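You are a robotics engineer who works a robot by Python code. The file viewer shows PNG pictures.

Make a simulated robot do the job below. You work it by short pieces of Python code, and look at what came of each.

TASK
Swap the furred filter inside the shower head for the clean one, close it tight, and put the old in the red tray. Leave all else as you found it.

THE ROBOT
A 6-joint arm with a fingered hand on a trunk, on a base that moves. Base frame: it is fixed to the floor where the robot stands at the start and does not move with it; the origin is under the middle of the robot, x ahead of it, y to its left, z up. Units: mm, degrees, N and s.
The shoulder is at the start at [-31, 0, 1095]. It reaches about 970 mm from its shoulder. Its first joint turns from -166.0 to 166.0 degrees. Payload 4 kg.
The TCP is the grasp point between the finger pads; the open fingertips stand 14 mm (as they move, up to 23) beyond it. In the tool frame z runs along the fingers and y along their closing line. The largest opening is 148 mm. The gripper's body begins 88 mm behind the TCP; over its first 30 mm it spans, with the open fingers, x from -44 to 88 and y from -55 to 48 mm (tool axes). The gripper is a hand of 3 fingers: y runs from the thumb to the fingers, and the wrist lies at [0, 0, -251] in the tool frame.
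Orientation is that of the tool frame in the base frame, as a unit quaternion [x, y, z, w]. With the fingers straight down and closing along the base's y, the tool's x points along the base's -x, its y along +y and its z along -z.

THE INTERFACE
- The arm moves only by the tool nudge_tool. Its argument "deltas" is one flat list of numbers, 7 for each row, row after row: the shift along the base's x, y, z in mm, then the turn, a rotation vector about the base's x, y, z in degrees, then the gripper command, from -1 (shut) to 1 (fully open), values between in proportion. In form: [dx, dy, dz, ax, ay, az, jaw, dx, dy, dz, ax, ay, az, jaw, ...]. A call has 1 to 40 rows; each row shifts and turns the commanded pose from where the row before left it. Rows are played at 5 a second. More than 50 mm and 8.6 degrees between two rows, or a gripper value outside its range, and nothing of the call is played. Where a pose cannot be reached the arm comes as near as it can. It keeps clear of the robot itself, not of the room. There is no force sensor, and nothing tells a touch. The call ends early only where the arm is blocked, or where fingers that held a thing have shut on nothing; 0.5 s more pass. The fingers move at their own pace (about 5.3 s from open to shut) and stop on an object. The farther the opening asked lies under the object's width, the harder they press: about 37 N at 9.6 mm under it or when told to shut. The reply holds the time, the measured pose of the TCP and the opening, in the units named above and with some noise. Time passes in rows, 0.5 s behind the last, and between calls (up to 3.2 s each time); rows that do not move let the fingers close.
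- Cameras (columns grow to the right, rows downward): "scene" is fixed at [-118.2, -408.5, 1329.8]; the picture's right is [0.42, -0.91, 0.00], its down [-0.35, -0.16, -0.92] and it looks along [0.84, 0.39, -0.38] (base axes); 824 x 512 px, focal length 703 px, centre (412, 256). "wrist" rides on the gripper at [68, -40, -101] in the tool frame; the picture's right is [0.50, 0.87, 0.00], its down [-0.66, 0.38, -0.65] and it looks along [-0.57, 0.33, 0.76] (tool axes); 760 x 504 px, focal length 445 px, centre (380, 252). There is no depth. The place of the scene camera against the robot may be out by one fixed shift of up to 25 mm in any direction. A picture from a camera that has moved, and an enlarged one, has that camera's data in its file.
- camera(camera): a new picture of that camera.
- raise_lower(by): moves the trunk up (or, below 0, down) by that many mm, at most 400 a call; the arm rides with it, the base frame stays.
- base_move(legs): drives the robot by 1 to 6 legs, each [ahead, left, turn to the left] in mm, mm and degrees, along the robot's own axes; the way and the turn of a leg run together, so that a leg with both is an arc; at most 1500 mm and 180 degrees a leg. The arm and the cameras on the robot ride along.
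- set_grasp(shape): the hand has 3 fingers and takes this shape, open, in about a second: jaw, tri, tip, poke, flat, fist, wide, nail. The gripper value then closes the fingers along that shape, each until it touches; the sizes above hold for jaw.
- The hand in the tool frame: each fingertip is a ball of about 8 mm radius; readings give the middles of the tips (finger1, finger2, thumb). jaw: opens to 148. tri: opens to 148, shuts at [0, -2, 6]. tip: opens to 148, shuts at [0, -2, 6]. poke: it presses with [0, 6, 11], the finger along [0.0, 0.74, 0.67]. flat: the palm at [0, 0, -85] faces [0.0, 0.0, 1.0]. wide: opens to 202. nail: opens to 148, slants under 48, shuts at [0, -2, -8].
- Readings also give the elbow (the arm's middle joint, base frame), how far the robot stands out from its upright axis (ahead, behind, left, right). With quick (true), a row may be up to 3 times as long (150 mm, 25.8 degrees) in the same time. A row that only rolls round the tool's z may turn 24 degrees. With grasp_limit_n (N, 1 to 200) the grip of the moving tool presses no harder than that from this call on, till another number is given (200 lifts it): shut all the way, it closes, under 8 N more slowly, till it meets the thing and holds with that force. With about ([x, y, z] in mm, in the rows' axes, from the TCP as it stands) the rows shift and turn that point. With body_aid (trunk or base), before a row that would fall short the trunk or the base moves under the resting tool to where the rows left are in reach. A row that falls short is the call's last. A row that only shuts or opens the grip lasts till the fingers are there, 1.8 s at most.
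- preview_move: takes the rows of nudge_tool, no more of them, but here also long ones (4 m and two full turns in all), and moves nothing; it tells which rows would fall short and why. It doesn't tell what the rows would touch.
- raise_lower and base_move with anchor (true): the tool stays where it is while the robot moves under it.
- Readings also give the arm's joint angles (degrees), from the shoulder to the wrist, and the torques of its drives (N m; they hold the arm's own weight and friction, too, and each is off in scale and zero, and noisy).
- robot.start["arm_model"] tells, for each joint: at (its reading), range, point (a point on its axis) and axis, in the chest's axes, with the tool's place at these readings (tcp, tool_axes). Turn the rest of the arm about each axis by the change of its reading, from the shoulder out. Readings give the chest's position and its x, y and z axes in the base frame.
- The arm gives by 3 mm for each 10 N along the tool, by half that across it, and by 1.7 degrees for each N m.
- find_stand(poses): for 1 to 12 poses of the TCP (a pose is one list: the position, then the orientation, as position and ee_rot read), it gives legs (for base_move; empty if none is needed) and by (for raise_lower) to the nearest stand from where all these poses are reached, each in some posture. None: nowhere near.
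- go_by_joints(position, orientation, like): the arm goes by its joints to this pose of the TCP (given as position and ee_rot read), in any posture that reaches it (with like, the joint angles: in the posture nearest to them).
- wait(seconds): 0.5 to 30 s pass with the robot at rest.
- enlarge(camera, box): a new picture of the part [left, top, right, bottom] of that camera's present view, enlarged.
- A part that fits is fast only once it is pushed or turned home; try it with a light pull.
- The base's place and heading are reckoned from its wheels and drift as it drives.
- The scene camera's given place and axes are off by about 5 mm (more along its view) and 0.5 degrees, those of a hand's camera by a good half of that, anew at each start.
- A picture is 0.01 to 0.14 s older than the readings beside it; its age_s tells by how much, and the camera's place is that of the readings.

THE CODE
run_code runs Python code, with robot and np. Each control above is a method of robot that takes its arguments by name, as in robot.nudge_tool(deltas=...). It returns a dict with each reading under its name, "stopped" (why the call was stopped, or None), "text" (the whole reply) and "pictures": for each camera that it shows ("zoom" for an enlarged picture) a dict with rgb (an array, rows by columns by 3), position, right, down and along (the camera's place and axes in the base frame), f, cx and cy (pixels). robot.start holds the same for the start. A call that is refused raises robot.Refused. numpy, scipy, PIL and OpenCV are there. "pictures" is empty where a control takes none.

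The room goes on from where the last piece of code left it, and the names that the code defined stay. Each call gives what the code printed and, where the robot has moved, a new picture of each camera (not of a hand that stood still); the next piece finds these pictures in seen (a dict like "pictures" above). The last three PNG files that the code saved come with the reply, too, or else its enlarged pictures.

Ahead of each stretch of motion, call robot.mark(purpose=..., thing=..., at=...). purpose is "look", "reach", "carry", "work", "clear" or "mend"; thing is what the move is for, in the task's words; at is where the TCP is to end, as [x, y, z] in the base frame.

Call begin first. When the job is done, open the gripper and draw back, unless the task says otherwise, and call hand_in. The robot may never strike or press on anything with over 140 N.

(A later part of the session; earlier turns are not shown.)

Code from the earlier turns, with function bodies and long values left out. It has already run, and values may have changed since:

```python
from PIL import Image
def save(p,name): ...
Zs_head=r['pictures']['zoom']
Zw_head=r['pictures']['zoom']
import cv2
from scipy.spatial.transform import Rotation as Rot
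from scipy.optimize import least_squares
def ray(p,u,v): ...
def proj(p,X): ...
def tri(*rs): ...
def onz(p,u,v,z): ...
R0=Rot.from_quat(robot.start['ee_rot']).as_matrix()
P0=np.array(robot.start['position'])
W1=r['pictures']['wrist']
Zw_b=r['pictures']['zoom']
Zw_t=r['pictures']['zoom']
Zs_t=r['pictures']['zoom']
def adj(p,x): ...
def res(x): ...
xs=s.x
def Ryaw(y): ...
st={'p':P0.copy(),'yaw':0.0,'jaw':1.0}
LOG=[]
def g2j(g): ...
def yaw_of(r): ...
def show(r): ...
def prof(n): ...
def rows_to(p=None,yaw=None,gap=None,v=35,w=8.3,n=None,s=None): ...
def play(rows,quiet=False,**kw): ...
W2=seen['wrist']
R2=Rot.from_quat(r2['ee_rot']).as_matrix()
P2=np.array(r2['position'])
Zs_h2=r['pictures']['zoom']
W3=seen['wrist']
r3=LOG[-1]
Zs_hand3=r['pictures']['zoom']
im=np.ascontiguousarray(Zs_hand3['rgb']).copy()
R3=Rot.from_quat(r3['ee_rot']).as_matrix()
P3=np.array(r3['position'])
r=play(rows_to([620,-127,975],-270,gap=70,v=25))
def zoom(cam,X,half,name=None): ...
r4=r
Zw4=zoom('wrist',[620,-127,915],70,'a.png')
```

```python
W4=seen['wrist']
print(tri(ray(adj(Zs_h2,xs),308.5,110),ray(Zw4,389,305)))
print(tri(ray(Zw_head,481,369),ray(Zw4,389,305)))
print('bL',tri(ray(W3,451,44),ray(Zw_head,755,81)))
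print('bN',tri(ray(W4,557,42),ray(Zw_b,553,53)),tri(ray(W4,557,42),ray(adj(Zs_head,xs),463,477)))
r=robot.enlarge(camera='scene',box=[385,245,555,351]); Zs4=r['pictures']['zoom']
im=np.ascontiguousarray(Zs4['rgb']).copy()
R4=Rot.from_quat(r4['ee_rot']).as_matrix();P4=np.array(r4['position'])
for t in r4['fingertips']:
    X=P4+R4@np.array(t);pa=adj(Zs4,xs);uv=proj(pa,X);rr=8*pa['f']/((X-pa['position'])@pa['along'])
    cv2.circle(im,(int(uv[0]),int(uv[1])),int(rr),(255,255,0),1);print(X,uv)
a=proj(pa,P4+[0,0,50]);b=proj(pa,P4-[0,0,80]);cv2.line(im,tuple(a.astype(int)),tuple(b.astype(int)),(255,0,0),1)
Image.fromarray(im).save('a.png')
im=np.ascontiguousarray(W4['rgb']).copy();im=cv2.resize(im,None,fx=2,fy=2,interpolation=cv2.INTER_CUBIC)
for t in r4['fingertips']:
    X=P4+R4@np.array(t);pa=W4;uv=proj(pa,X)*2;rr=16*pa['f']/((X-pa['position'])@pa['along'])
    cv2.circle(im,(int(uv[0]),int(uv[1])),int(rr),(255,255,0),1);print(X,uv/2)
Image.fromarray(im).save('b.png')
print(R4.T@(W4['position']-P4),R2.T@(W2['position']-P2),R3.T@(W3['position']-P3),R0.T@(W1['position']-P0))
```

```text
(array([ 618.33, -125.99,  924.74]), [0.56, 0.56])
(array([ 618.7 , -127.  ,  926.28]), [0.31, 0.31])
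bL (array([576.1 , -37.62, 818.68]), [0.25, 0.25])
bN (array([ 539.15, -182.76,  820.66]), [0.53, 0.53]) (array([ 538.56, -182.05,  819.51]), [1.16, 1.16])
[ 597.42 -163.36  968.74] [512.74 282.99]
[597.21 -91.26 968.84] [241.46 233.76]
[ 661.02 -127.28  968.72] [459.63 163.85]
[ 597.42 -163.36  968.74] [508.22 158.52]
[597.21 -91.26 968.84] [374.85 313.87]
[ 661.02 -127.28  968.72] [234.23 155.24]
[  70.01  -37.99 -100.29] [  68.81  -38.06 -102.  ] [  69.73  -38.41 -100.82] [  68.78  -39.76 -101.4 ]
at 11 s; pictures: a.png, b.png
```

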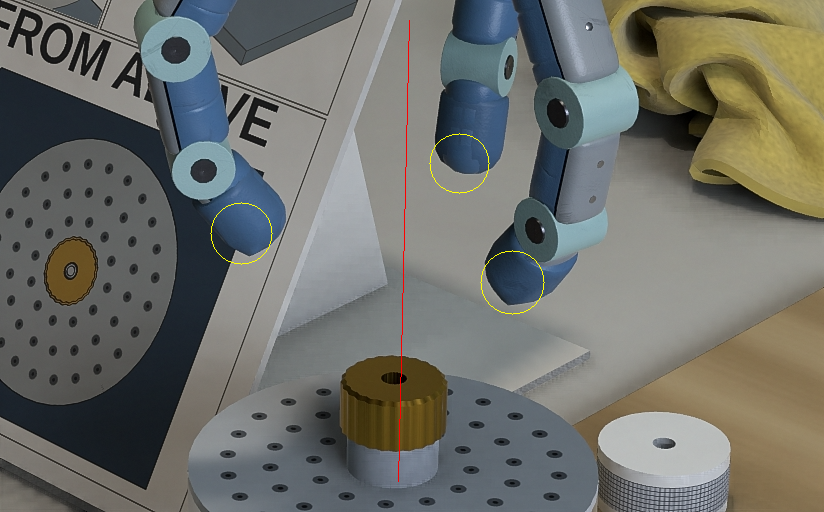

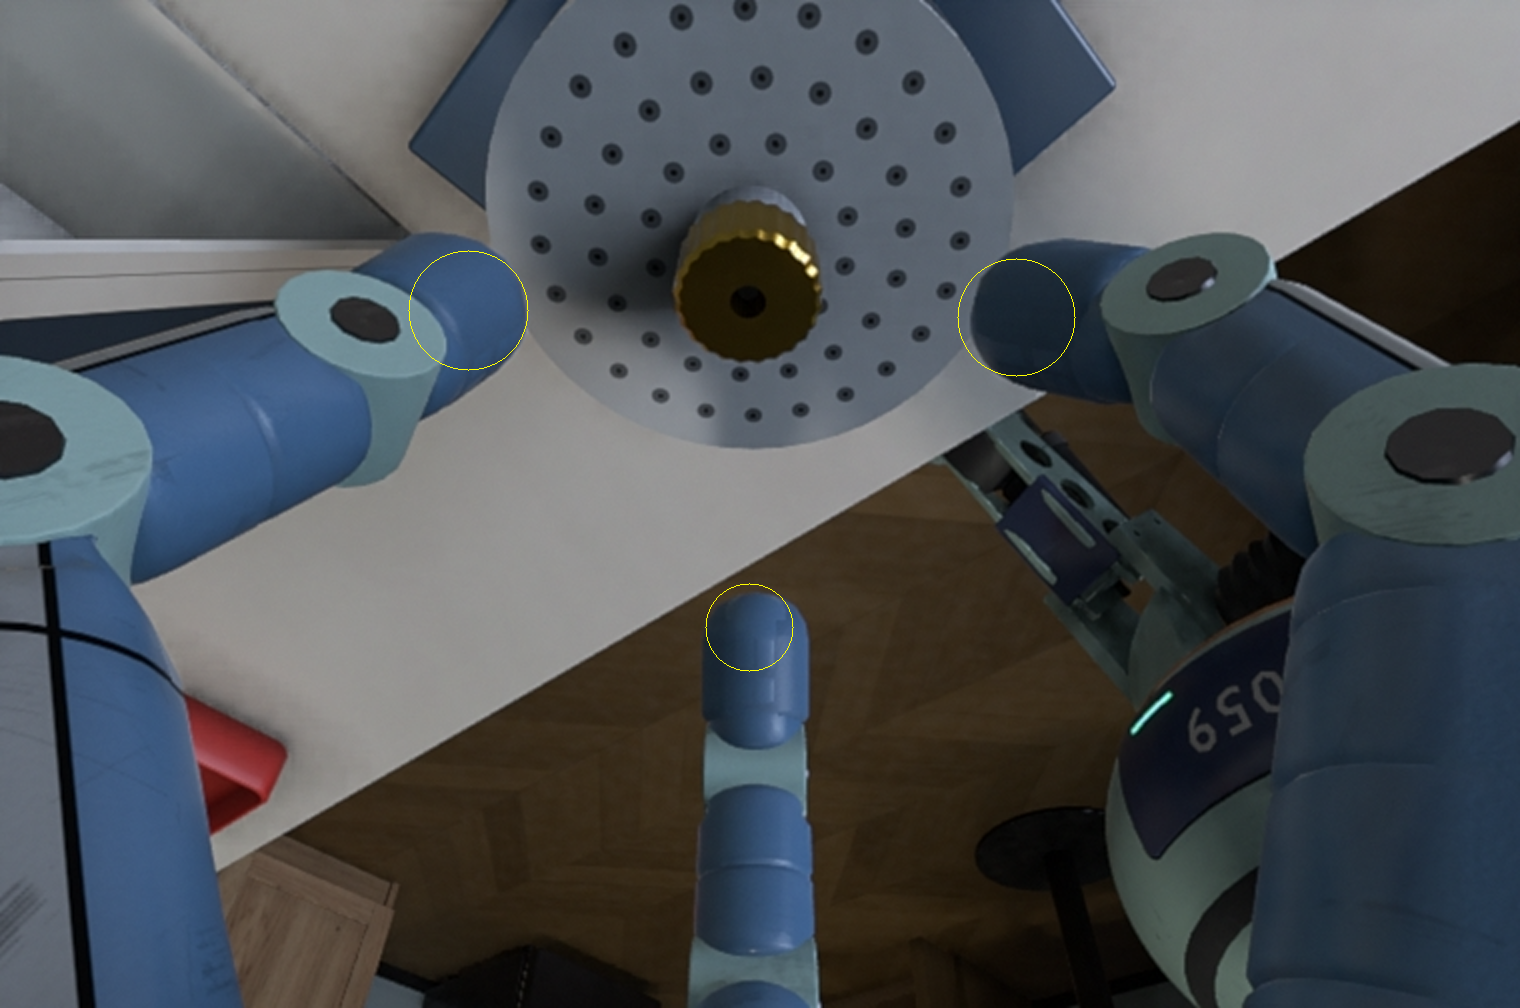

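```python
CN=np.array([68.45,-39.52,-101.0])
ca=np.arcsin(0.6548)
def Rc_tool(W,R): return R.T@np.stack([W['right'],W['down'],W['along']],1)
print(np.round(Rc_tool(W1,R0),4).tolist(),np.round(Rc_tool(W4,R4),4).tolist(),np.round(Rc_tool(W2,R2),4).tolist())
for i in range(3):
    r=robot.camera(camera='wrist');p=r['pictures']['wrist'];print([k for k in r],p['position'],p['along'].tolist(),p['age_s'])
print(W4['position'],Zw4['position'])
for i in range(3):
    r=robot.wait(seconds=0.5);p=robot.camera(camera='wrist')['pictures']['wrist']
    print(r['time_s'],r['position'],r['ee_rot'],r['chest position'],r['robot x, y, heading'],r['fingertips'],r['finger_gap'],p['position'],p['along'].tolist())
```

```text
[[0.4983, -0.6556, -0.5674], [0.867, 0.3761, 0.327], [-0.0009, -0.6548, 0.7558]] [[0.501, -0.6537, -0.5673], [0.8655, 0.3789, 0.3276], [0.0008, -0.6552, 0.7556]] [[0.5012, -0.6548, -0.5656], [0.8653, 0.3795, 0.3275], [0.0002, -0.6536, 0.7567]]
['stopped', 'text', 'taken', 'pictures'] [ 656.4 -197.2 1075.2] [-0.3271, 0.5664, -0.7565] 0.038
['stopped', 'text', 'taken', 'pictures'] [ 656.4 -197.2 1075.2] [-0.3271, 0.5664, -0.7565] 0.038
['stopped', 'text', 'taken', 'pictures'] [ 656.4 -197.2 1075.2] [-0.3271, 0.5664, -0.7565] 0.038
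[ 656.4 -197.2 1075.2] [ 656.4 -197.2 1075.2]
12.0 [618.6, -127.1, 974.8] [0.709, -0.705, 0.001, -0.001] [137.6, 26.1, 1099.7] [201.0, 23.0, 0.3] [[36.7, 21.1, 6.2], [-36.8, 20.1, 5.3], [0.1, -42.5, 6.2]] 69.9 [ 656.4 -197.  1075.3] [-0.3272, 0.5656, -0.757]
12.5 [618.6, -127.1, 974.9] [0.709, -0.705, 0.001, -0.001] [137.6, 26.1, 1099.7] [201.0, 23.0, 0.3] [[36.7, 21.1, 6.2], [-36.8, 20.1, 5.3], [0.1, -42.5, 6.2]] 69.9 [ 656.5 -197.  1075.4] [-0.3272, 0.5656, -0.757]
13.0 [618.6, -127.1, 974.8] [0.709, -0.705, 0.001, -0.001] [137.6, 26.1, 1099.7] [201.0, 23.0, 0.3] [[36.7, 21.1, 6.2], [-36.8, 20.1, 5.3], [0.1, -42.5, 6.2]] 69.9 [ 656.5 -197.  1075.3] [-0.3272, 0.5656, -0.757]
at 13 s; pictures: scene, wrist
```

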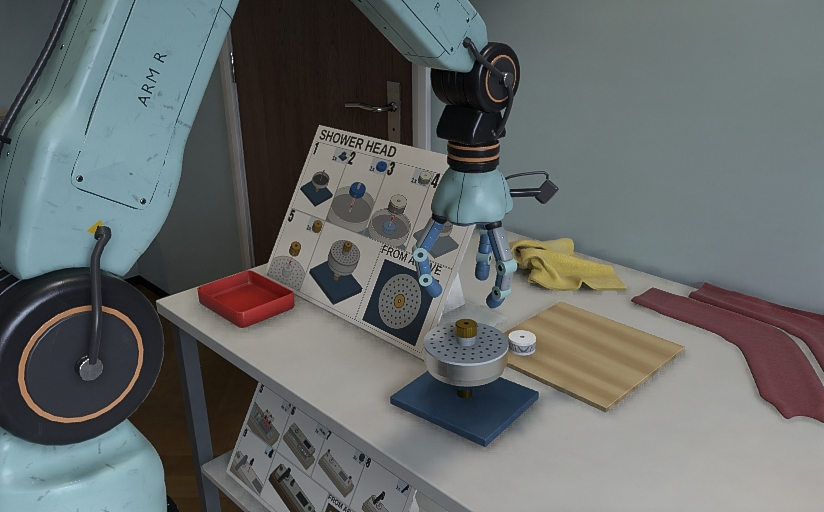

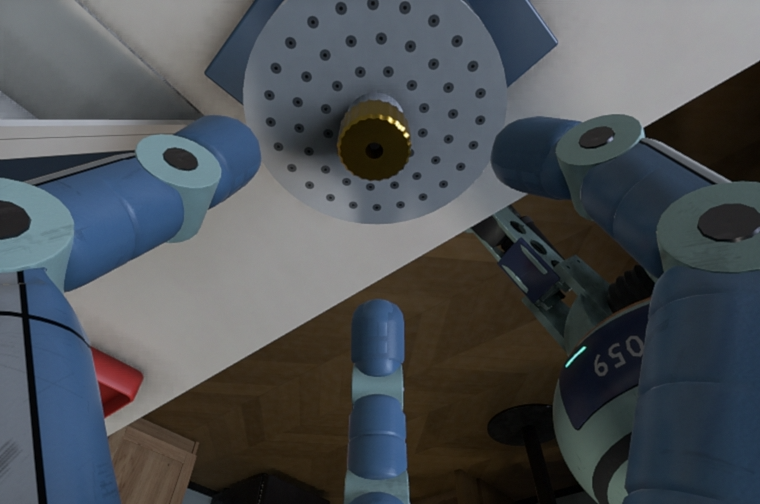

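```python
Zw4=zoom('wrist',[620,-127,900],130); W4=seen['wrist']; r4=r
r=play(rows_to(st['p']+[0,2.8,-43],gap=46,v=15));r5=r
Zw5=zoom('wrist',[618.5,-126,905],160,'a.png')
Zs5=robot.enlarge(camera='scene',box=[398,275,535,360])['pictures']['zoom'];save(Zs5,'b.png')
def camtcp(W):
    Rc=np.stack([W['right'],W['down'],W['along']],1); R=Rc@RCN.T
    return np.array(W['position'])-R@CN, R
c_,s_=0.7558,0.6548
RCN=np.stack([[0.5,0.8660,0],[-0.8660*c_,0.5*c_,-s_],[-0.8660*s_,0.5*s_,c_]],1)
print(camtcp(Zw4)[0],camtcp(Zw5)[0])
```

```text
t 14.0 pos [619.9, -123.1, 932.0] cmd [ 620.  -124.2  932. ] yaw 90.3 -270 tilt [0.08 0.08] gap 41.3 stopped None
   J [19.5, 19.7, 0.0, 108.3, 4.5, 43.5, 157.5] T [1.45, -16.05, -0.43, -5.35, 0.06, -0.11, -0.14] tips [[17.7, 11.6, 2.9], [-18.5, 11.0, 2.6], [0.4, -25.6, 4.3]]
[ 617.04 -128.73  974.15] [ 619.93 -124.87  931.29]
at 14 s; pictures: scene, wrist, a.png, b.png
```

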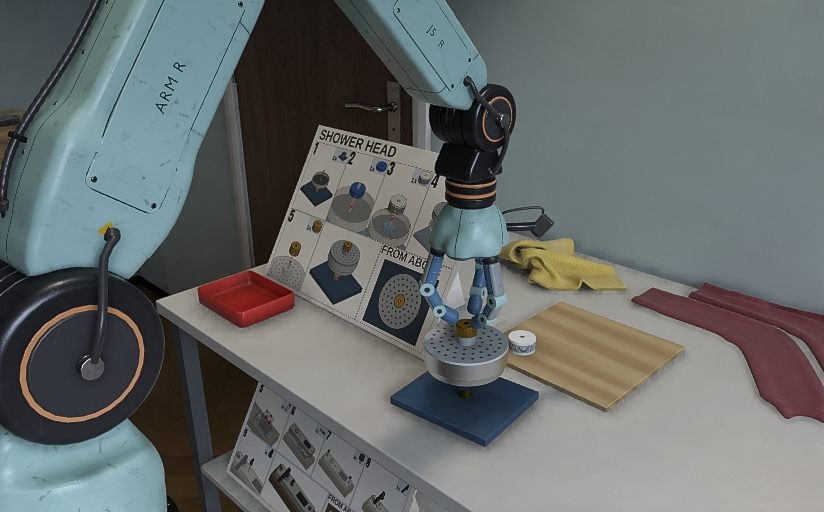

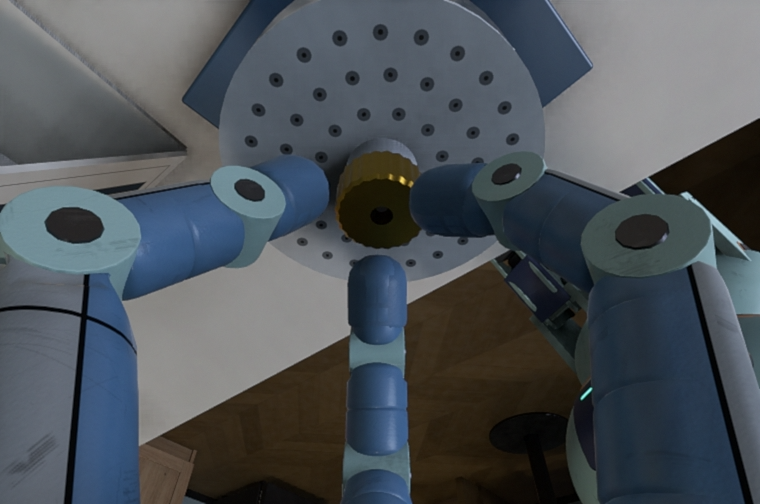

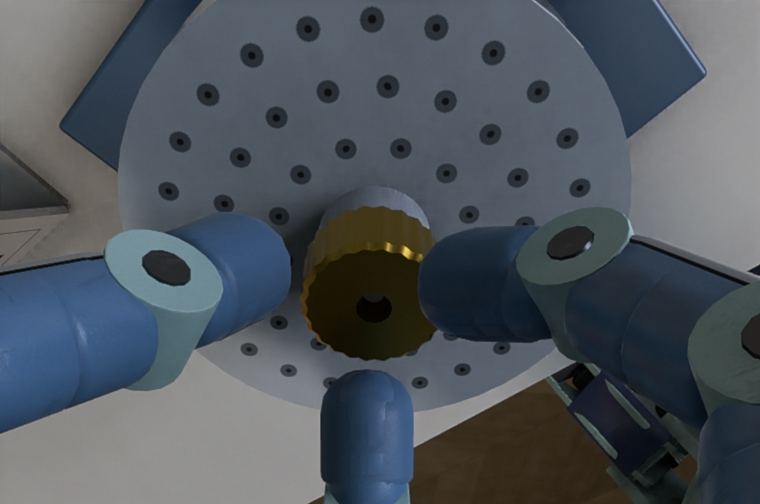

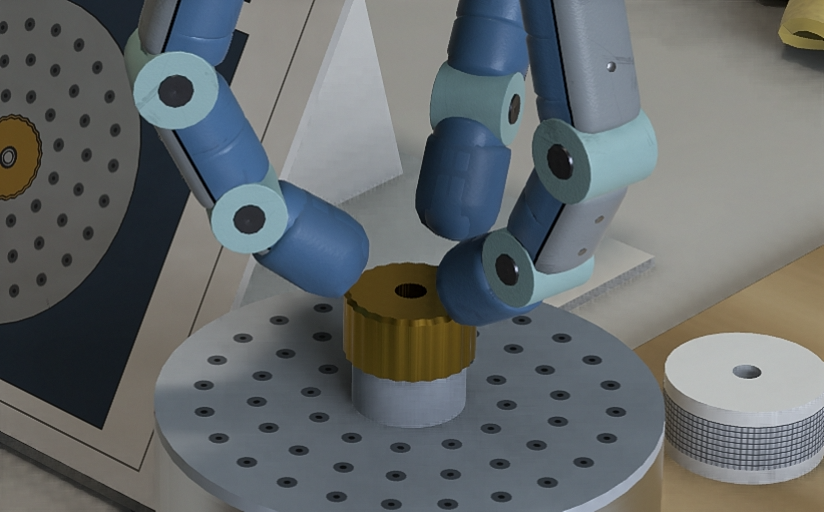

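```python
r=robot.wait(seconds=0.5);show(r);r5=r
Zw5=zoom('wrist',[618.5,-126,905],160,'a.png')
Zs5=robot.enlarge(camera='scene',box=[398,275,535,360])['pictures']['zoom'];save(Zs5,'b.png')
print(camtcp(Zw5)[0])
def dots(p,thr=0.62,amin=30,amax=1500,k=61):
    g=cv2.cvtColor(np.ascontiguousarray(p['rgb']),cv2.COLOR_RGB2GRAY)
    bg=cv2.medianBlur(g,k).astype(float)
    m=(g<bg*thr).astype(np.uint8)
    n,lab,stt,c=cv2.connectedComponentsWithStats(m)
    o=[]
    for i in range(1,n):
        x,y,w,h,a=stt[i]
        if amin<a<amax and a/(w*h)>0.68 and x>0 and y>0 and 0.4<w/h<2.8: o.append(c[i]+0.5)
    return np.array(o)
d4=dots(Zw4,0.7);d5=dots(Zw5,0.7);print(len(d4),len(d5))
best=None
for z in np.arange(880,915,0.5):
    A=np.array([onz(Zw4,*u,z) for u in d4]);B=np.array([onz(Zw5,*u,z) for u in d5])
    D=np.linalg.norm(A[:,None]-B[None],axis=2);c=np.minimum(D.min(0),3).sum()
    if best is None or c<best[0]: best=(c,z,D)
print(best[:2]);D=best[2]
M45=[(d4[D[:,j].argmin()],d5[j]) for j in range(len(d5)) if D[:,j].min()<2.5]
for a,b in M45: print(tri(ray(Zw4,*a),ray(Zw5,*b)))
```

```text
t 14.5 pos [619.7, -123.2, 932.3] cmd [ 620.  -124.2  932. ] yaw 90.3 -270 tilt [0.16 0.  ] gap 45.5 stopped None
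   J [19.5, 19.7, 0.0, 108.3, 4.6, 43.4, 157.5] T [0.87, -16.11, -0.68, -5.76, 0.0, 0.0, -0.08] tips [[26.3, 14.9, 6.5], [-25.8, 15.4, 5.9], [0.3, -30.7, 5.7]]
[ 619.83 -125.08  931.54]
49 39
(np.float64(73.13815372004515), np.float64(899.5))
(array([ 628.81, -165.97,  886.11]), [0.75, 0.75])
(array([ 650.89, -158.12,  905.08]), [0.9, 0.9])
(array([ 616.64, -167.81,  886.45]), [0.67, 0.67])
(array([ 657.42, -151.05,  910.64]), [0.85, 0.85])
(array([ 632.47, -154.01,  894.7 ]), [0.87, 0.87])
(array([ 642.62, -149.3 ,  901.16]), [0.91, 0.91])
(array([ 605.07, -166.82,  888.9 ]), [0.63, 0.63])
(array([ 661.34, -141.21,  910.66]), [0.79, 0.79])
(array([ 620.62, -156.48,  891.56]), [0.78, 0.78])
(array([ 648.99, -141.61,  905.22]), [0.89, 0.89])
(array([ 608.99, -155.6 ,  891.88]), [0.76, 0.76])
(array([ 594.59, -162.75,  891.21]), [0.65, 0.65])
(array([ 662.6 , -130.  ,  909.22]), [0.78, 0.78])
(array([ 634.22, -140.85,  899.97]), [0.9, 0.9])
(array([ 624.22, -145.36,  896.69]), [0.87, 0.87])
(array([ 651.71, -131.61,  906.58]), [0.85, 0.85])
(array([ 612.8 , -145.04,  895.  ]), [0.84, 0.84])
(array([ 639.83, -132.65,  902.62]), [0.9, 0.9])
(array([ 598.71, -151.27,  893.19]), [0.74, 0.74])
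(array([ 583.5 , -155.19,  887.57]), [0.31, 0.31])
(array([ 603.35, -139.8 ,  895.57]), [0.83, 0.83])
(array([ 639.72, -122.59,  903.55]), [0.9, 0.9])
(array([ 634.14, -113.16,  902.87]), [0.89, 0.89])
(array([ 598.2 , -130.83,  897.04]), [0.84, 0.84])
(array([ 585.79, -122.88,  897.18]), [0.82, 0.82])
(array([ 573.87, -125.66,  896.73]), [0.79, 0.79])
(array([640.99, -91.15, 903.9 ]), [0.86, 0.86])
(array([627.67, -97.08, 902.66]), [0.92, 0.92])
(array([ 589.2 , -112.38,  898.49]), [0.85, 0.85])
(array([ 575.82, -114.65,  897.84]), [0.82, 0.82])
(array([630.47, -86.41, 903.08]), [0.89, 0.89])
(array([ 580.48, -104.37,  898.64]), [0.85, 0.85])
(array([619.11, -84.45, 902.18]), [0.87, 0.87])
(array([607.69, -85.31, 901.11]), [0.88, 0.88])
(array([587.69, -95.7 , 899.48]), [0.88, 0.88])
(array([597.02, -89.22, 900.27]), [0.89, 0.89])
at 14 s; pictures: scene, wrist, a.png, b.png
```

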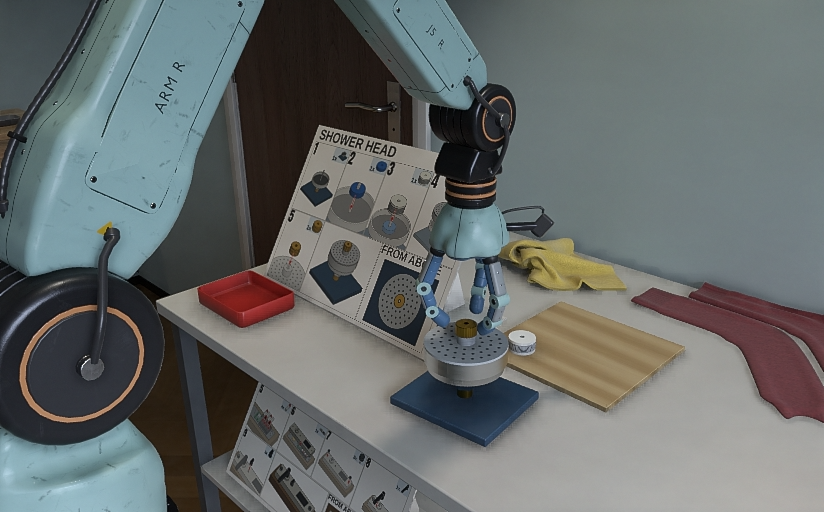

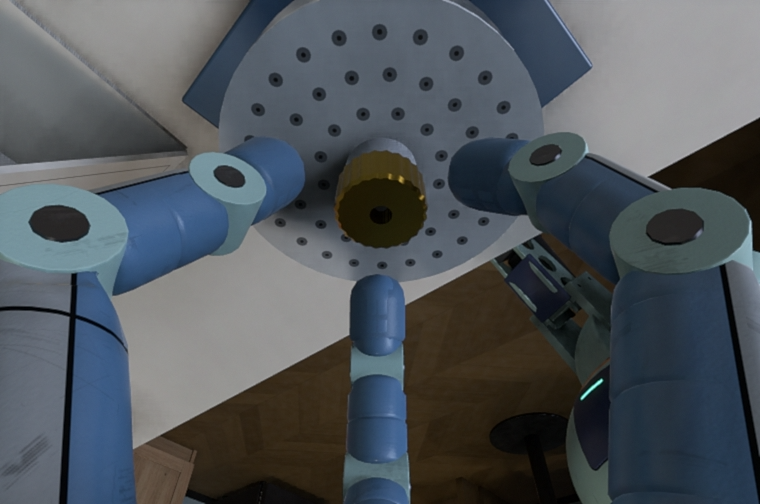

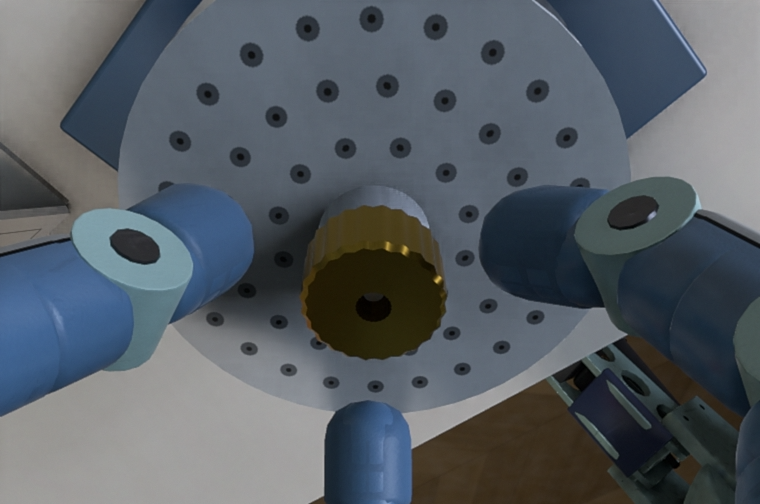

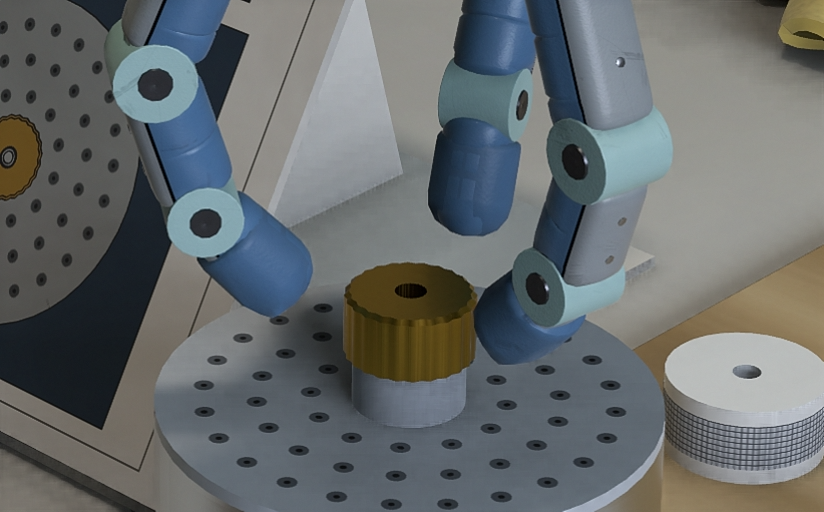

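```python
def wcam(p,P,R,cal=None):
    """wrist picture p with camera pose rebuilt from a TCP pose and mount correction cal (tool axes)"""
    cal=np.zeros(6) if cal is None else cal
    q=dict(p);Rc=R@Rot.from_rotvec(np.radians(cal[3:])).as_matrix()@RCN
    q['position']=np.array(P)+R@(CN+cal[:3]);q['right'],q['down'],q['along']=Rc.T
    return q
Rq=Ryaw(90.3).as_matrix()
def f(x):
    Rt=Rot.from_rotvec(np.radians([x[3],x[4],0])).as_matrix()
    R5=Rot.from_rotvec(np.radians(x[5:8])).as_matrix()
    a=wcam(Zw4,[x[0],x[1],42.7],Rt@Rq);b=wcam(Zw5,[0,0,0],R5@Rt@Rq)
    return np.concatenate([proj(b,onz(a,*u,x[2]))-v for u,v in M45]+[x[5:8]/0.05*0.3])
s=least_squares(f,[-1,-3,-33,0,0,0,0,0]);print(s.x,np.sqrt(np.mean(s.fun**2)))
x=s.x;Rt=Rot.from_rotvec(np.radians([x[3],x[4],0])).as_matrix()
a=wcam(Zw4,[x[0],x[1],42.7],Rt@Rq);b=wcam(Zw5,[0,0,0],Rot.from_rotvec(np.radians(x[5:8])).as_matrix()@Rt@Rq)
A=np.array([onz(a,*u,x[2]) for u in d4])
c=np.array([-1,-1.])
for it in range(3):
    rr=np.linalg.norm(A[:,:2]-c,axis=1);k=np.digitize(rr,[27,37])
    s2=least_squares(lambda y:np.linalg.norm(A[:,:2]-y[:2],axis=1)-y[2+k],[*c,21,32,43]);c=s2.x[:2]
print(s2.x,np.abs(s2.fun).max())
for kk in range(3): print(np.sort(np.degrees(np.arctan2(*(A[k==kk,:2]-c).T[::-1]))))
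o,d=ray(b,374,307);t=((c-o[:2])@d[:2])/(d[:2]@d[:2]);print('nut top',o+t*d)
zn=(o+t*d)[2]
print(np.linalg.norm(onz(b,302,297,zn-1)-onz(b,447,297,zn-1)),np.linalg.norm(onz(b,356,307,zn)-onz(b,392,307,zn)))
```

```text
[ -1.    -2.72 -29.98  -0.2    0.1   -0.01   0.01  -0.03] 0.5118378150154924
[ 0.4  -1.84 20.55 31.89 43.18] 0.16586423627719427
[-164.4  -134.06 -103.98  -74.    -43.8   -14.05   15.59   45.8 ]
[-164.25 -144.2  -124.09 -104.05  -84.01  -63.99  -43.99  -24.19   -4.06
   15.76   35.75   55.61   75.8    95.7   115.74  135.79  155.63  175.84]
[-179.25 -164.32 -149.25 -134.19 -119.18 -104.07  -88.97  -73.97  -44.
  -29.11  -14.13    0.86   15.75   30.71   45.74   60.71   75.84   90.88
  105.87  120.84  135.84  150.76  165.75]
nut top [ 0.58 -1.73 -4.78]
26.940432349743066 6.702124574046119
at 14 s; pictures: none, as the robot has not moved
```

```python
robot.mark(purpose='reach',thing='brass nut of the shower head',at=[618,-123,923])
rows=rows_to(st['p']+[-2,0.5,-9],n=3)+rows_to(gap=0,n=2)
r=play(rows,grasp_limit_n=10);r6=r
Zw6=zoom('wrist',[618.5,-126,905],160,'a.png')
def sz(name='b.png',box=[398,275,535,360]):
    z=robot.enlarge(camera='scene',box=box)['pictures']['zoom'];save(z,name);return z
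Zs6=sz()
print(r['text'])
```

```text
t 17.1 pos [617.7, -125.6, 922.3] cmd [ 618.  -123.7  923. ] yaw 90.3 -270 tilt [0.16 0.  ] gap 23.1 stopped None
   J [19.7, 20.3, 0.0, 109.1, 4.7, 42.1, 157.1] T [1.54, -15.93, -0.51, -5.29, -0.11, 0.02, -0.1] tips [[15.1, 7.5, 6.1], [-18.9, 10.2, 6.3], [-0.3, -19.4, 6.0]]
time_s: 17.1
position: [617.7, -125.6, 922.3]
ee_rot: [0.709, -0.705, 0.001, -0.001]
finger_gap: 23.1
shape: jaw
fingertips: [[15.1, 7.5, 6.1], [-18.9, 10.2, 6.3], [-0.3, -19.4, 6.0]]
joint angles: [19.7, 20.3, 0.0, 109.1, 4.7, 42.1, 157.1]
joint torques: [1.54, -15.93, -0.51, -5.29, -0.11, 0.02, -0.1]
elbow: [374.3, -29.4, 1405.4]
joints allow a turn about the tool's z of: [10.0, -330.0]
trunk travel left (down, up): [-247.0, 70.0]
robot x, y, heading: [201.0, 23.0, 0.3]
stands out: [481.0, 294.0, 355.0, 260.0]
chest position: [137.7, 26.1, 1099.7]
chest axes: [[0.9877, 0.0065, -0.1565], [-0.0065, 1.0, 0.0], [0.1565, 0.001, 0.9877]]
at 17 s; pictures: scene, wrist, a.png, b.png
```

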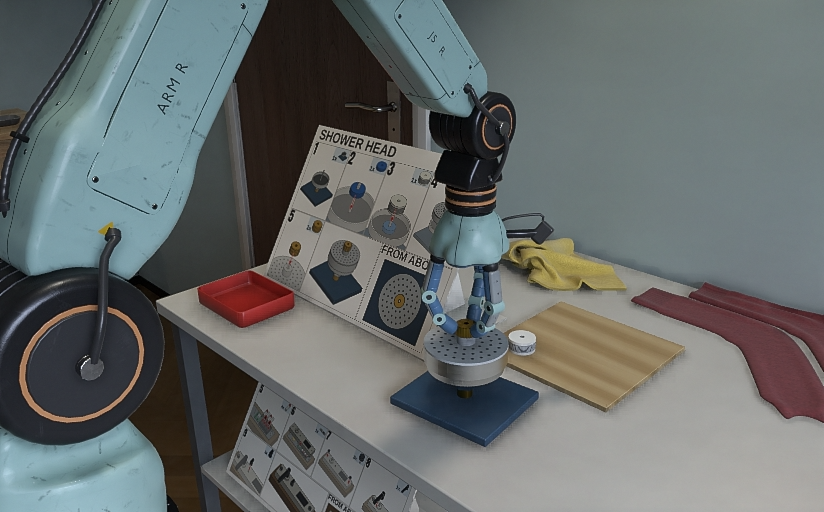

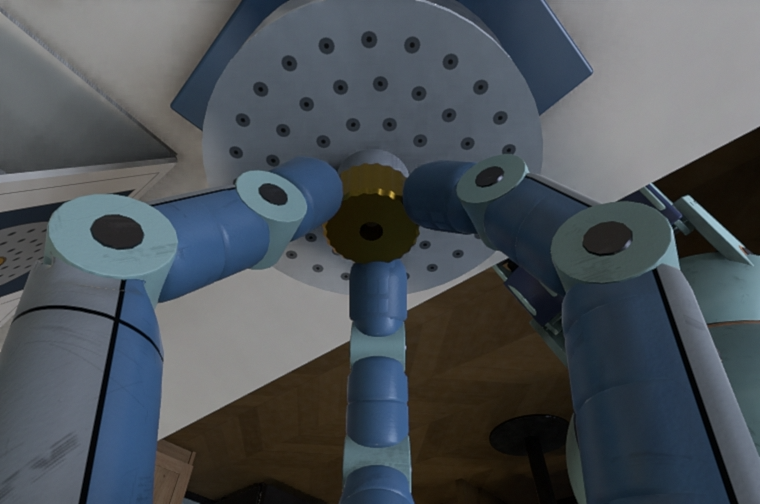

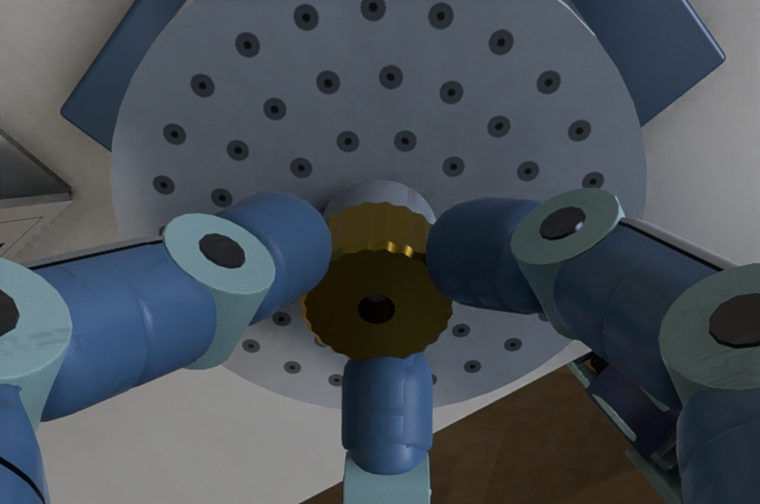

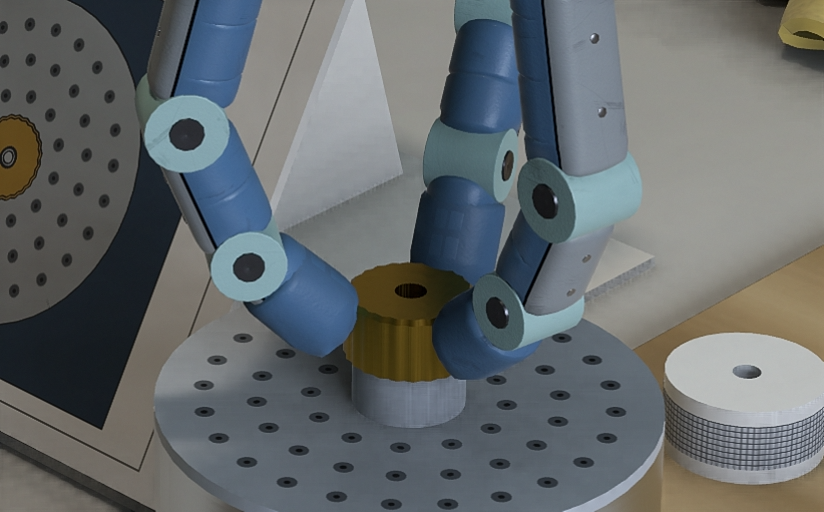

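```python
PAT=np.array([[r*np.cos(np.radians(15.85+360*i/n)),r*np.sin(np.radians(15.85+360*i/n)),0] for r,n in((20.55,12),(31.89,18),(43.18,24)) for i in range(n)])
HEAD=np.array([617.8,-123.0,898.5])
cal=np.concatenate([RCN@np.array([1.0,0,5.0]),[0,0,0]])
def tipc(r):
    T=np.array(r['fingertips'])[:,:2];A=2*(T[1:]-T[0]);b=(T[1:]**2).sum(1)-(T[0]**2).sum();c=np.linalg.solve(A,b)
    R=Rot.from_quat(r['ee_rot']).as_matrix()
    return c,np.linalg.norm(T[0]-c),np.array(r['position'])+R@np.array([*c,0])
def pnp(Z,r,cal,PATw=None,verbose=True):
    PATw=PAT+HEAD if PATw is None else PATw
    d=dots(Z,0.72);P=np.array(r['position'],float);R=Rot.from_quat(r['ee_rot']).as_matrix()
    x=np.zeros(6);cam=lambda x:wcam(Z,P+x[:3],Rot.from_rotvec(np.radians(x[3:])).as_matrix()@R,cal)
    for thr in (4.5,1.5,0.5):
        A=np.array([onz(cam(x),*u,PATw[0,2]) for u in d]);D=np.linalg.norm(A[:,None]-PATw[None],axis=2)
        ok=D.min(1)<thr;X=PATw[D.argmin(1)[ok]];U=d[ok]
        s=least_squares(lambda x:(proj(cam(x),X)-U).ravel(),x,loss='soft_l1');x=s.x
    if verbose: print('n',ok.sum(),'rms',round(np.sqrt(np.mean(s.fun**2)),2),'seen TCP',P+x[:3],'seen-read',x)
    return x,X,U
obs=[]
for Z,rr in((Zw4,r4),(Zw5,r5),(Zw6,r6)):
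    x,X,U=pnp(Z,rr,cal);obs.append((Z,rr,X-HEAD,U));print('   read',rr['position'],'cam',camtcp(Z)[0])
print(tipc(r6))
```

```text
n 49 rms 0.18 seen TCP [ 618.24 -126.46  975.02] seen-read [-0.36  0.64  0.22 -0.04 -0.21 -0.13]
   read [618.6, -127.1, 974.8] cam [ 617.04 -128.73  974.15]
n 36 rms 0.17 seen TCP [ 619.59 -123.68  932.38] seen-read [-0.11 -0.48  0.08 -0.04 -0.22 -0.12]
   read [619.7, -123.2, 932.3] cam [ 619.83 -125.08  931.54]
n 29 rms 0.33 seen TCP [ 617.17 -124.74  924.26] seen-read [-0.53  0.86  1.96 -0.08 -0.15 -0.09]
   read [617.7, -125.6, 922.3] cam [ 616.93 -127.73  923.8 ]
(array([-2.62, -0.21]), np.float64(19.32595610552608), array([ 617.9 , -122.98,  922.3 ]))
at 17 s; pictures: none, as the robot has not moved
```

```python
robot.mark(purpose='work',thing='unscrew the brass nut',at=[618,-123,924])
rows=rows_to(st['p']+[0.4,2.2,-0.5],n=2)+rows_to(yaw=st['yaw']+24,n=6)
r=play(rows,grasp_limit_n=37);r7=r
Zw7=zoom('wrist',[618.5,-126,900],170,'a.png');Zs7=sz(box=[380,290,560,450])
print(tipc(r));x,X,U=pnp(Zw7,r,cal)
```

```text
t 19.0 pos [618.9, -124.7, 921.5] cmd [ 618.4 -121.5  922.5] yaw 113.8 -246 tilt [ 0.1  -0.06] gap 23.9 stopped None
   J [19.5, 20.3, 0.0, 109.1, 4.6, 41.8, 133.9] T [-0.73, -15.98, -0.56, -4.65, 0.53, 0.63, -0.13] tips [[15.3, 7.8, 4.9], [-15.4, 9.6, 4.8], [0.2, -17.6, 5.5]]
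(array([-0.56,  0.04]), np.float64(17.655170553643387), array([ 618.64, -124.21,  921.5 ]))
n 28 rms 0.21 seen TCP [ 617.96 -123.8   923.27] seen-read [-0.94  0.9   1.77  0.03 -0.42 -0.31]
at 19 s; pictures: scene, wrist, a.png, b.png
```

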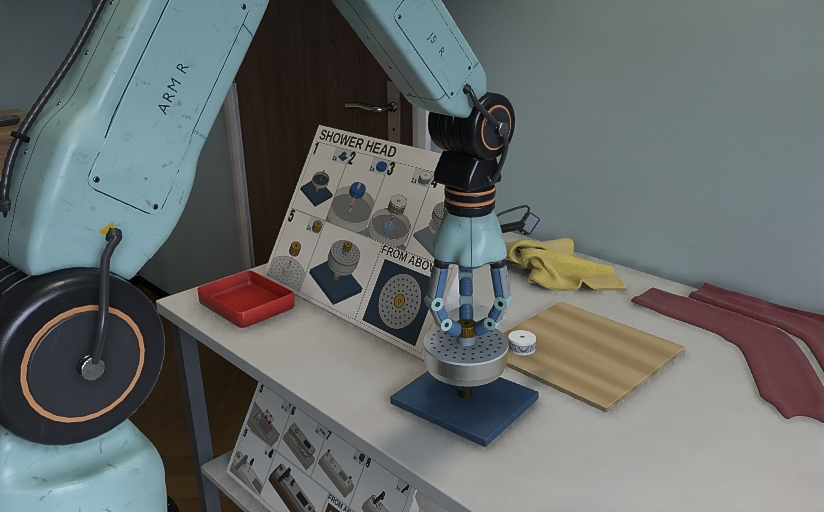

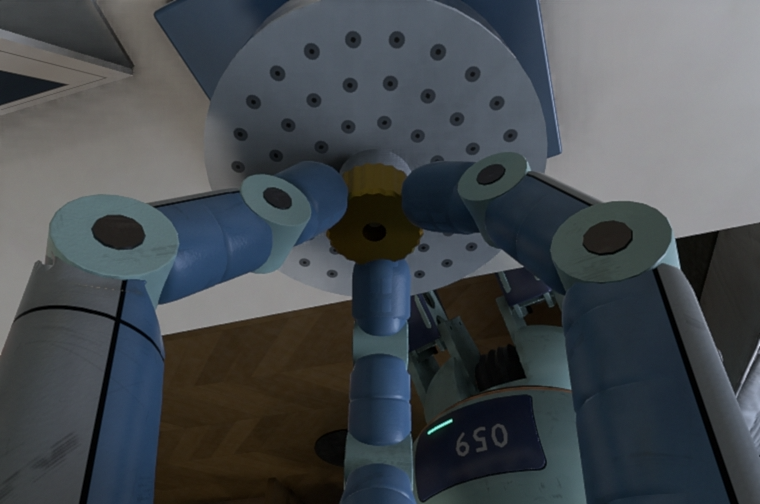

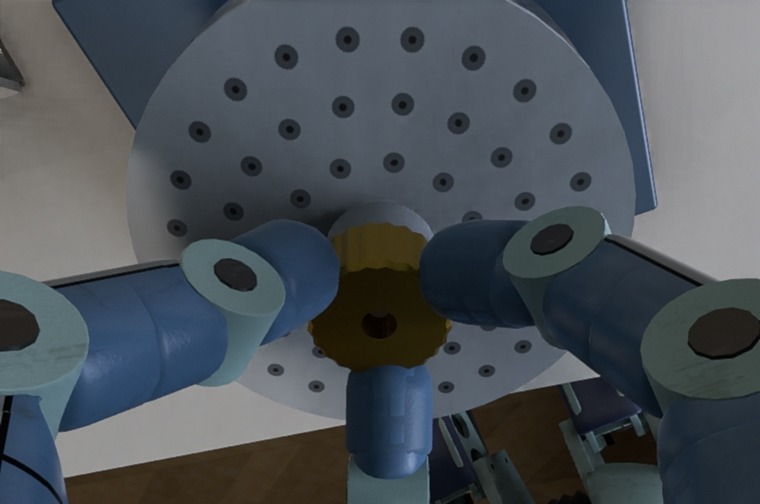

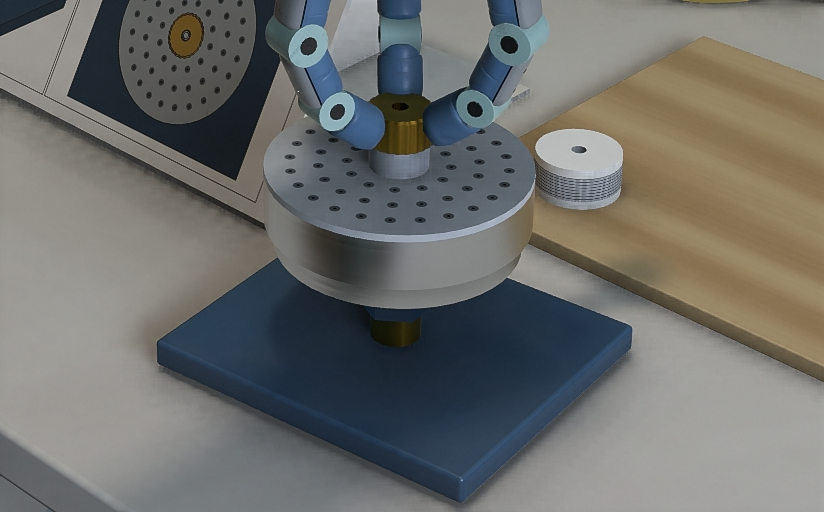

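```python
obs.append((Zw7,r7,X-HEAD,U))
Zs7=sz('c.png')
r=play(rows_to(yaw=st['yaw']+150,w=20));r8=r
Zw8=zoom('wrist',[618.5,-126,900],170,'a.png');Zs8=sz()
print(tipc(r));x,X,U=pnp(Zw8,r,cal);obs.append((Zw8,r8,X-HEAD,U))
```

```text
t 21.5 pos [619.1, -121.7, 923.1] cmd [ 618.4 -121.5  922.5] yaw -96.2 -96 tilt [0.09 0.08] gap 24.2 stopped None
   J [19.2, 20.4, 0.0, 109.0, 4.4, 42.1, -15.7] T [2.93, -15.23, -0.45, -5.34, -0.63, 0.2, -0.1] tips [[14.0, 8.4, 5.6], [-15.4, 9.6, 4.8], [0.2, -17.6, 5.5]]
(array([-1.08, -0.26]), np.float64(17.387621852338164), array([ 618.73, -122.74,  923.1 ]))
n 28 rms 0.29 seen TCP [ 618.22 -121.88  923.5 ] seen-read [-0.88 -0.18  0.4   0.09  0.15 -0.37]
at 21 s; pictures: scene, wrist, c.png, a.png, b.png
```

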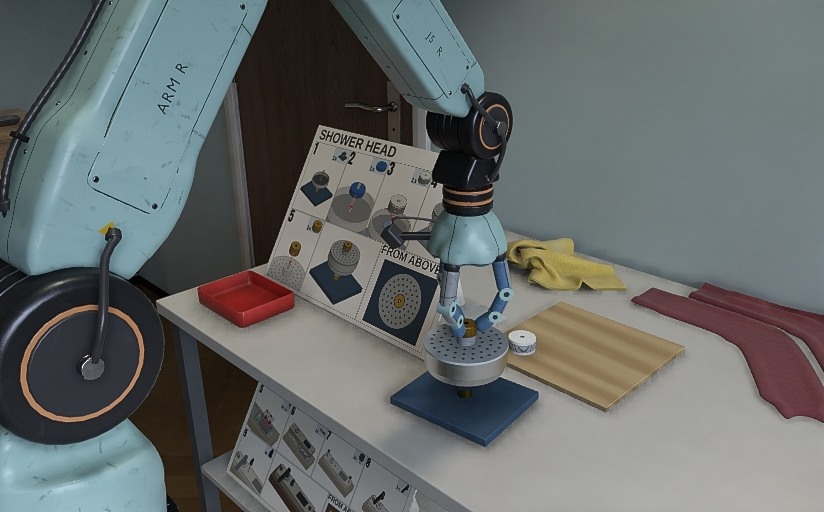

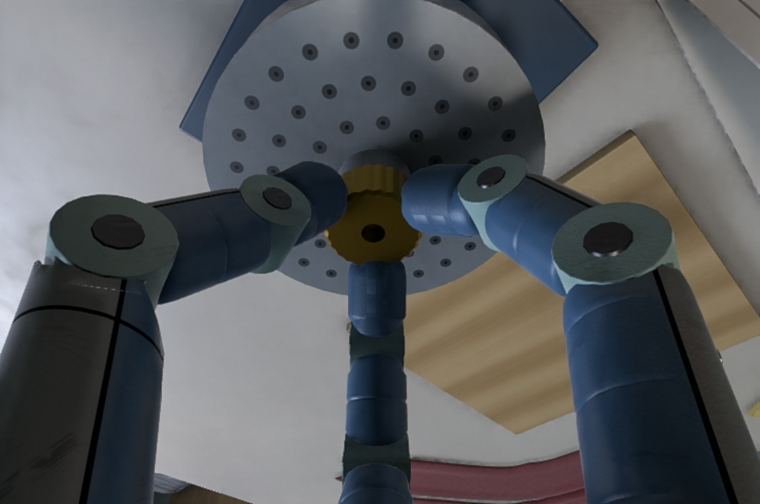

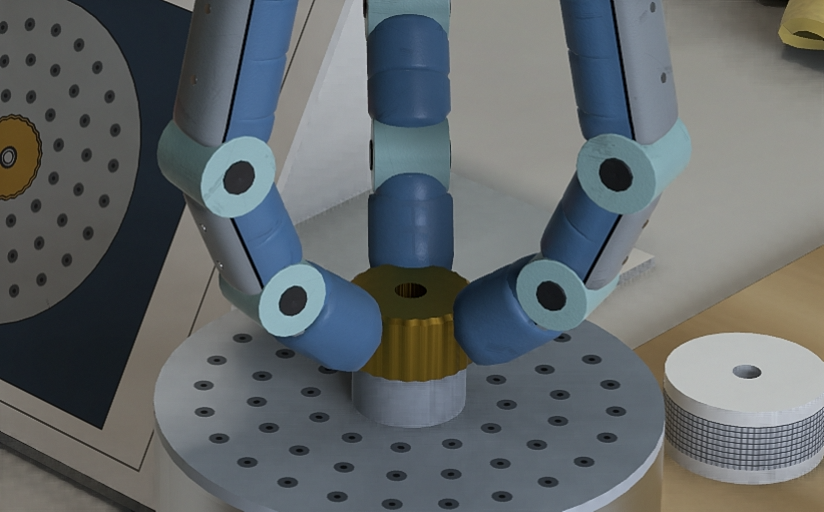

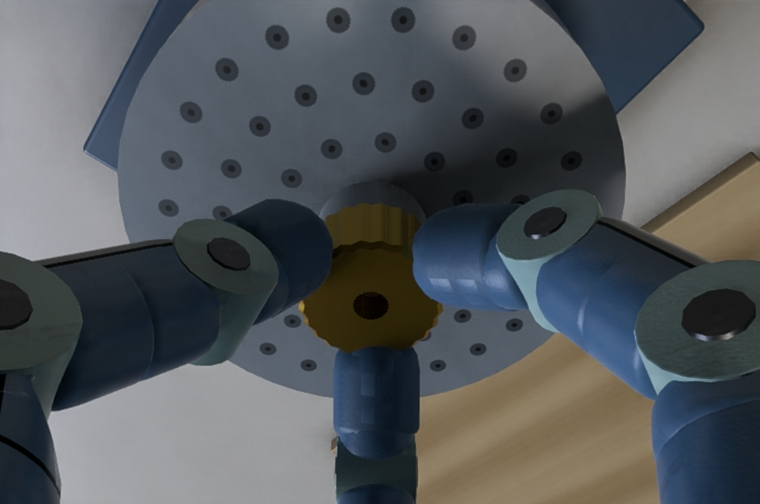

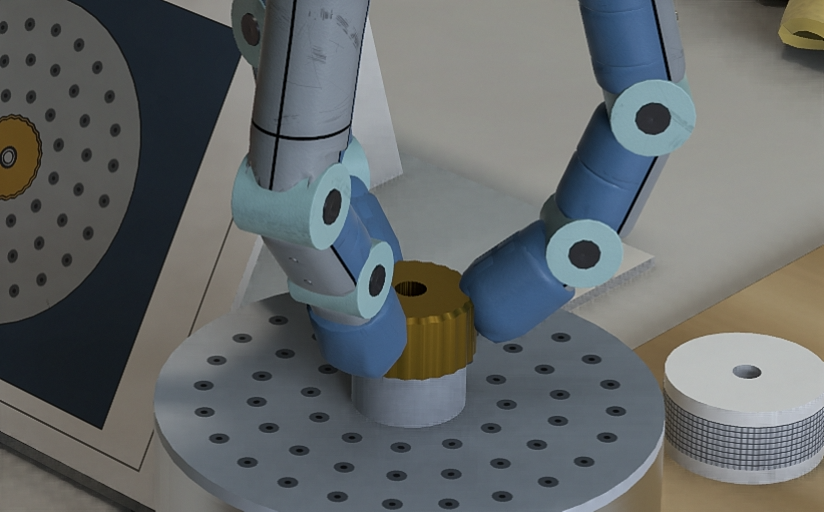

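```python
def nuthole(Z,guess=(410,285),rad=(24,30)):
    g=np.asarray(Z['rgb']).astype(float);u0,v0=guess
    sub=g[v0-rad[1]:v0+rad[1],u0-rad[0]:u0+rad[0]]
    m=(cv2.GaussianBlur(sub.max(2),(0,0),1.2)<42).astype(np.uint8)
    m=cv2.morphologyEx(m,cv2.MORPH_CLOSE,np.ones((3,7),np.uint8))
    n,lab,stt,c=cv2.connectedComponentsWithStats(m)
    if n<2: return None
    i=1+stt[1:,4].argmax();return c[i]+[u0-rad[0],v0-rad[1]],stt[i]
print(nuthole(Zs5),nuthole(Zs7),nuthole(Zs8))
r=play(rows_to(st['p']+[-0.3,-0.5,1.5],yaw=st['yaw']+6,n=1)+rows_to(yaw=st['yaw']+144,w=22));r9=r
Zw9=zoom('wrist',[618.5,-126,900],170,'a.png');Zs9=sz()
print(tipc(r));x,X,U=pnp(Zw9,r,cal);obs.append((Zw9,r9,X-HEAD,U));print(nuthole(Zs9))
```

```text
(array([410.9 , 290.44]), array([  9,  29,  32,  14, 364], dtype=int32)) (array([410.86, 289.82]), array([  8,  26,  34,  18, 482], dtype=int32)) (array([411.  , 288.57]), array([ 10,  27,  31,  14, 341], dtype=int32))
t 24.0 pos [616.2, -123.9, 924.0] cmd [ 618.1 -122.   924. ] yaw 54.1 54 tilt [0.2 0.1] gap 24.2 stopped None
   J [19.5, 20.2, 0.0, 109.3, 4.7, 42.1, -166.5] T [0.21, -17.4, -0.52, -5.48, 0.51, 0.37, -0.13] tips [[14.0, 8.4, 5.6], [-15.4, 9.6, 4.8], [0.2, -17.6, 5.5]]
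(array([-1.08, -0.26]), np.float64(17.387621852338164), array([ 617.04, -123.18,  924.  ]))
n 29 rms 0.32 seen TCP [ 616.79 -123.59  924.15] seen-read [ 0.59  0.31  0.15 -0.19  0.08 -0.37]
(array([388.18, 306.36]), array([ 0, 50,  5,  3, 11], dtype=int32))
at 24 s; pictures: scene, wrist, a.png, b.png
```

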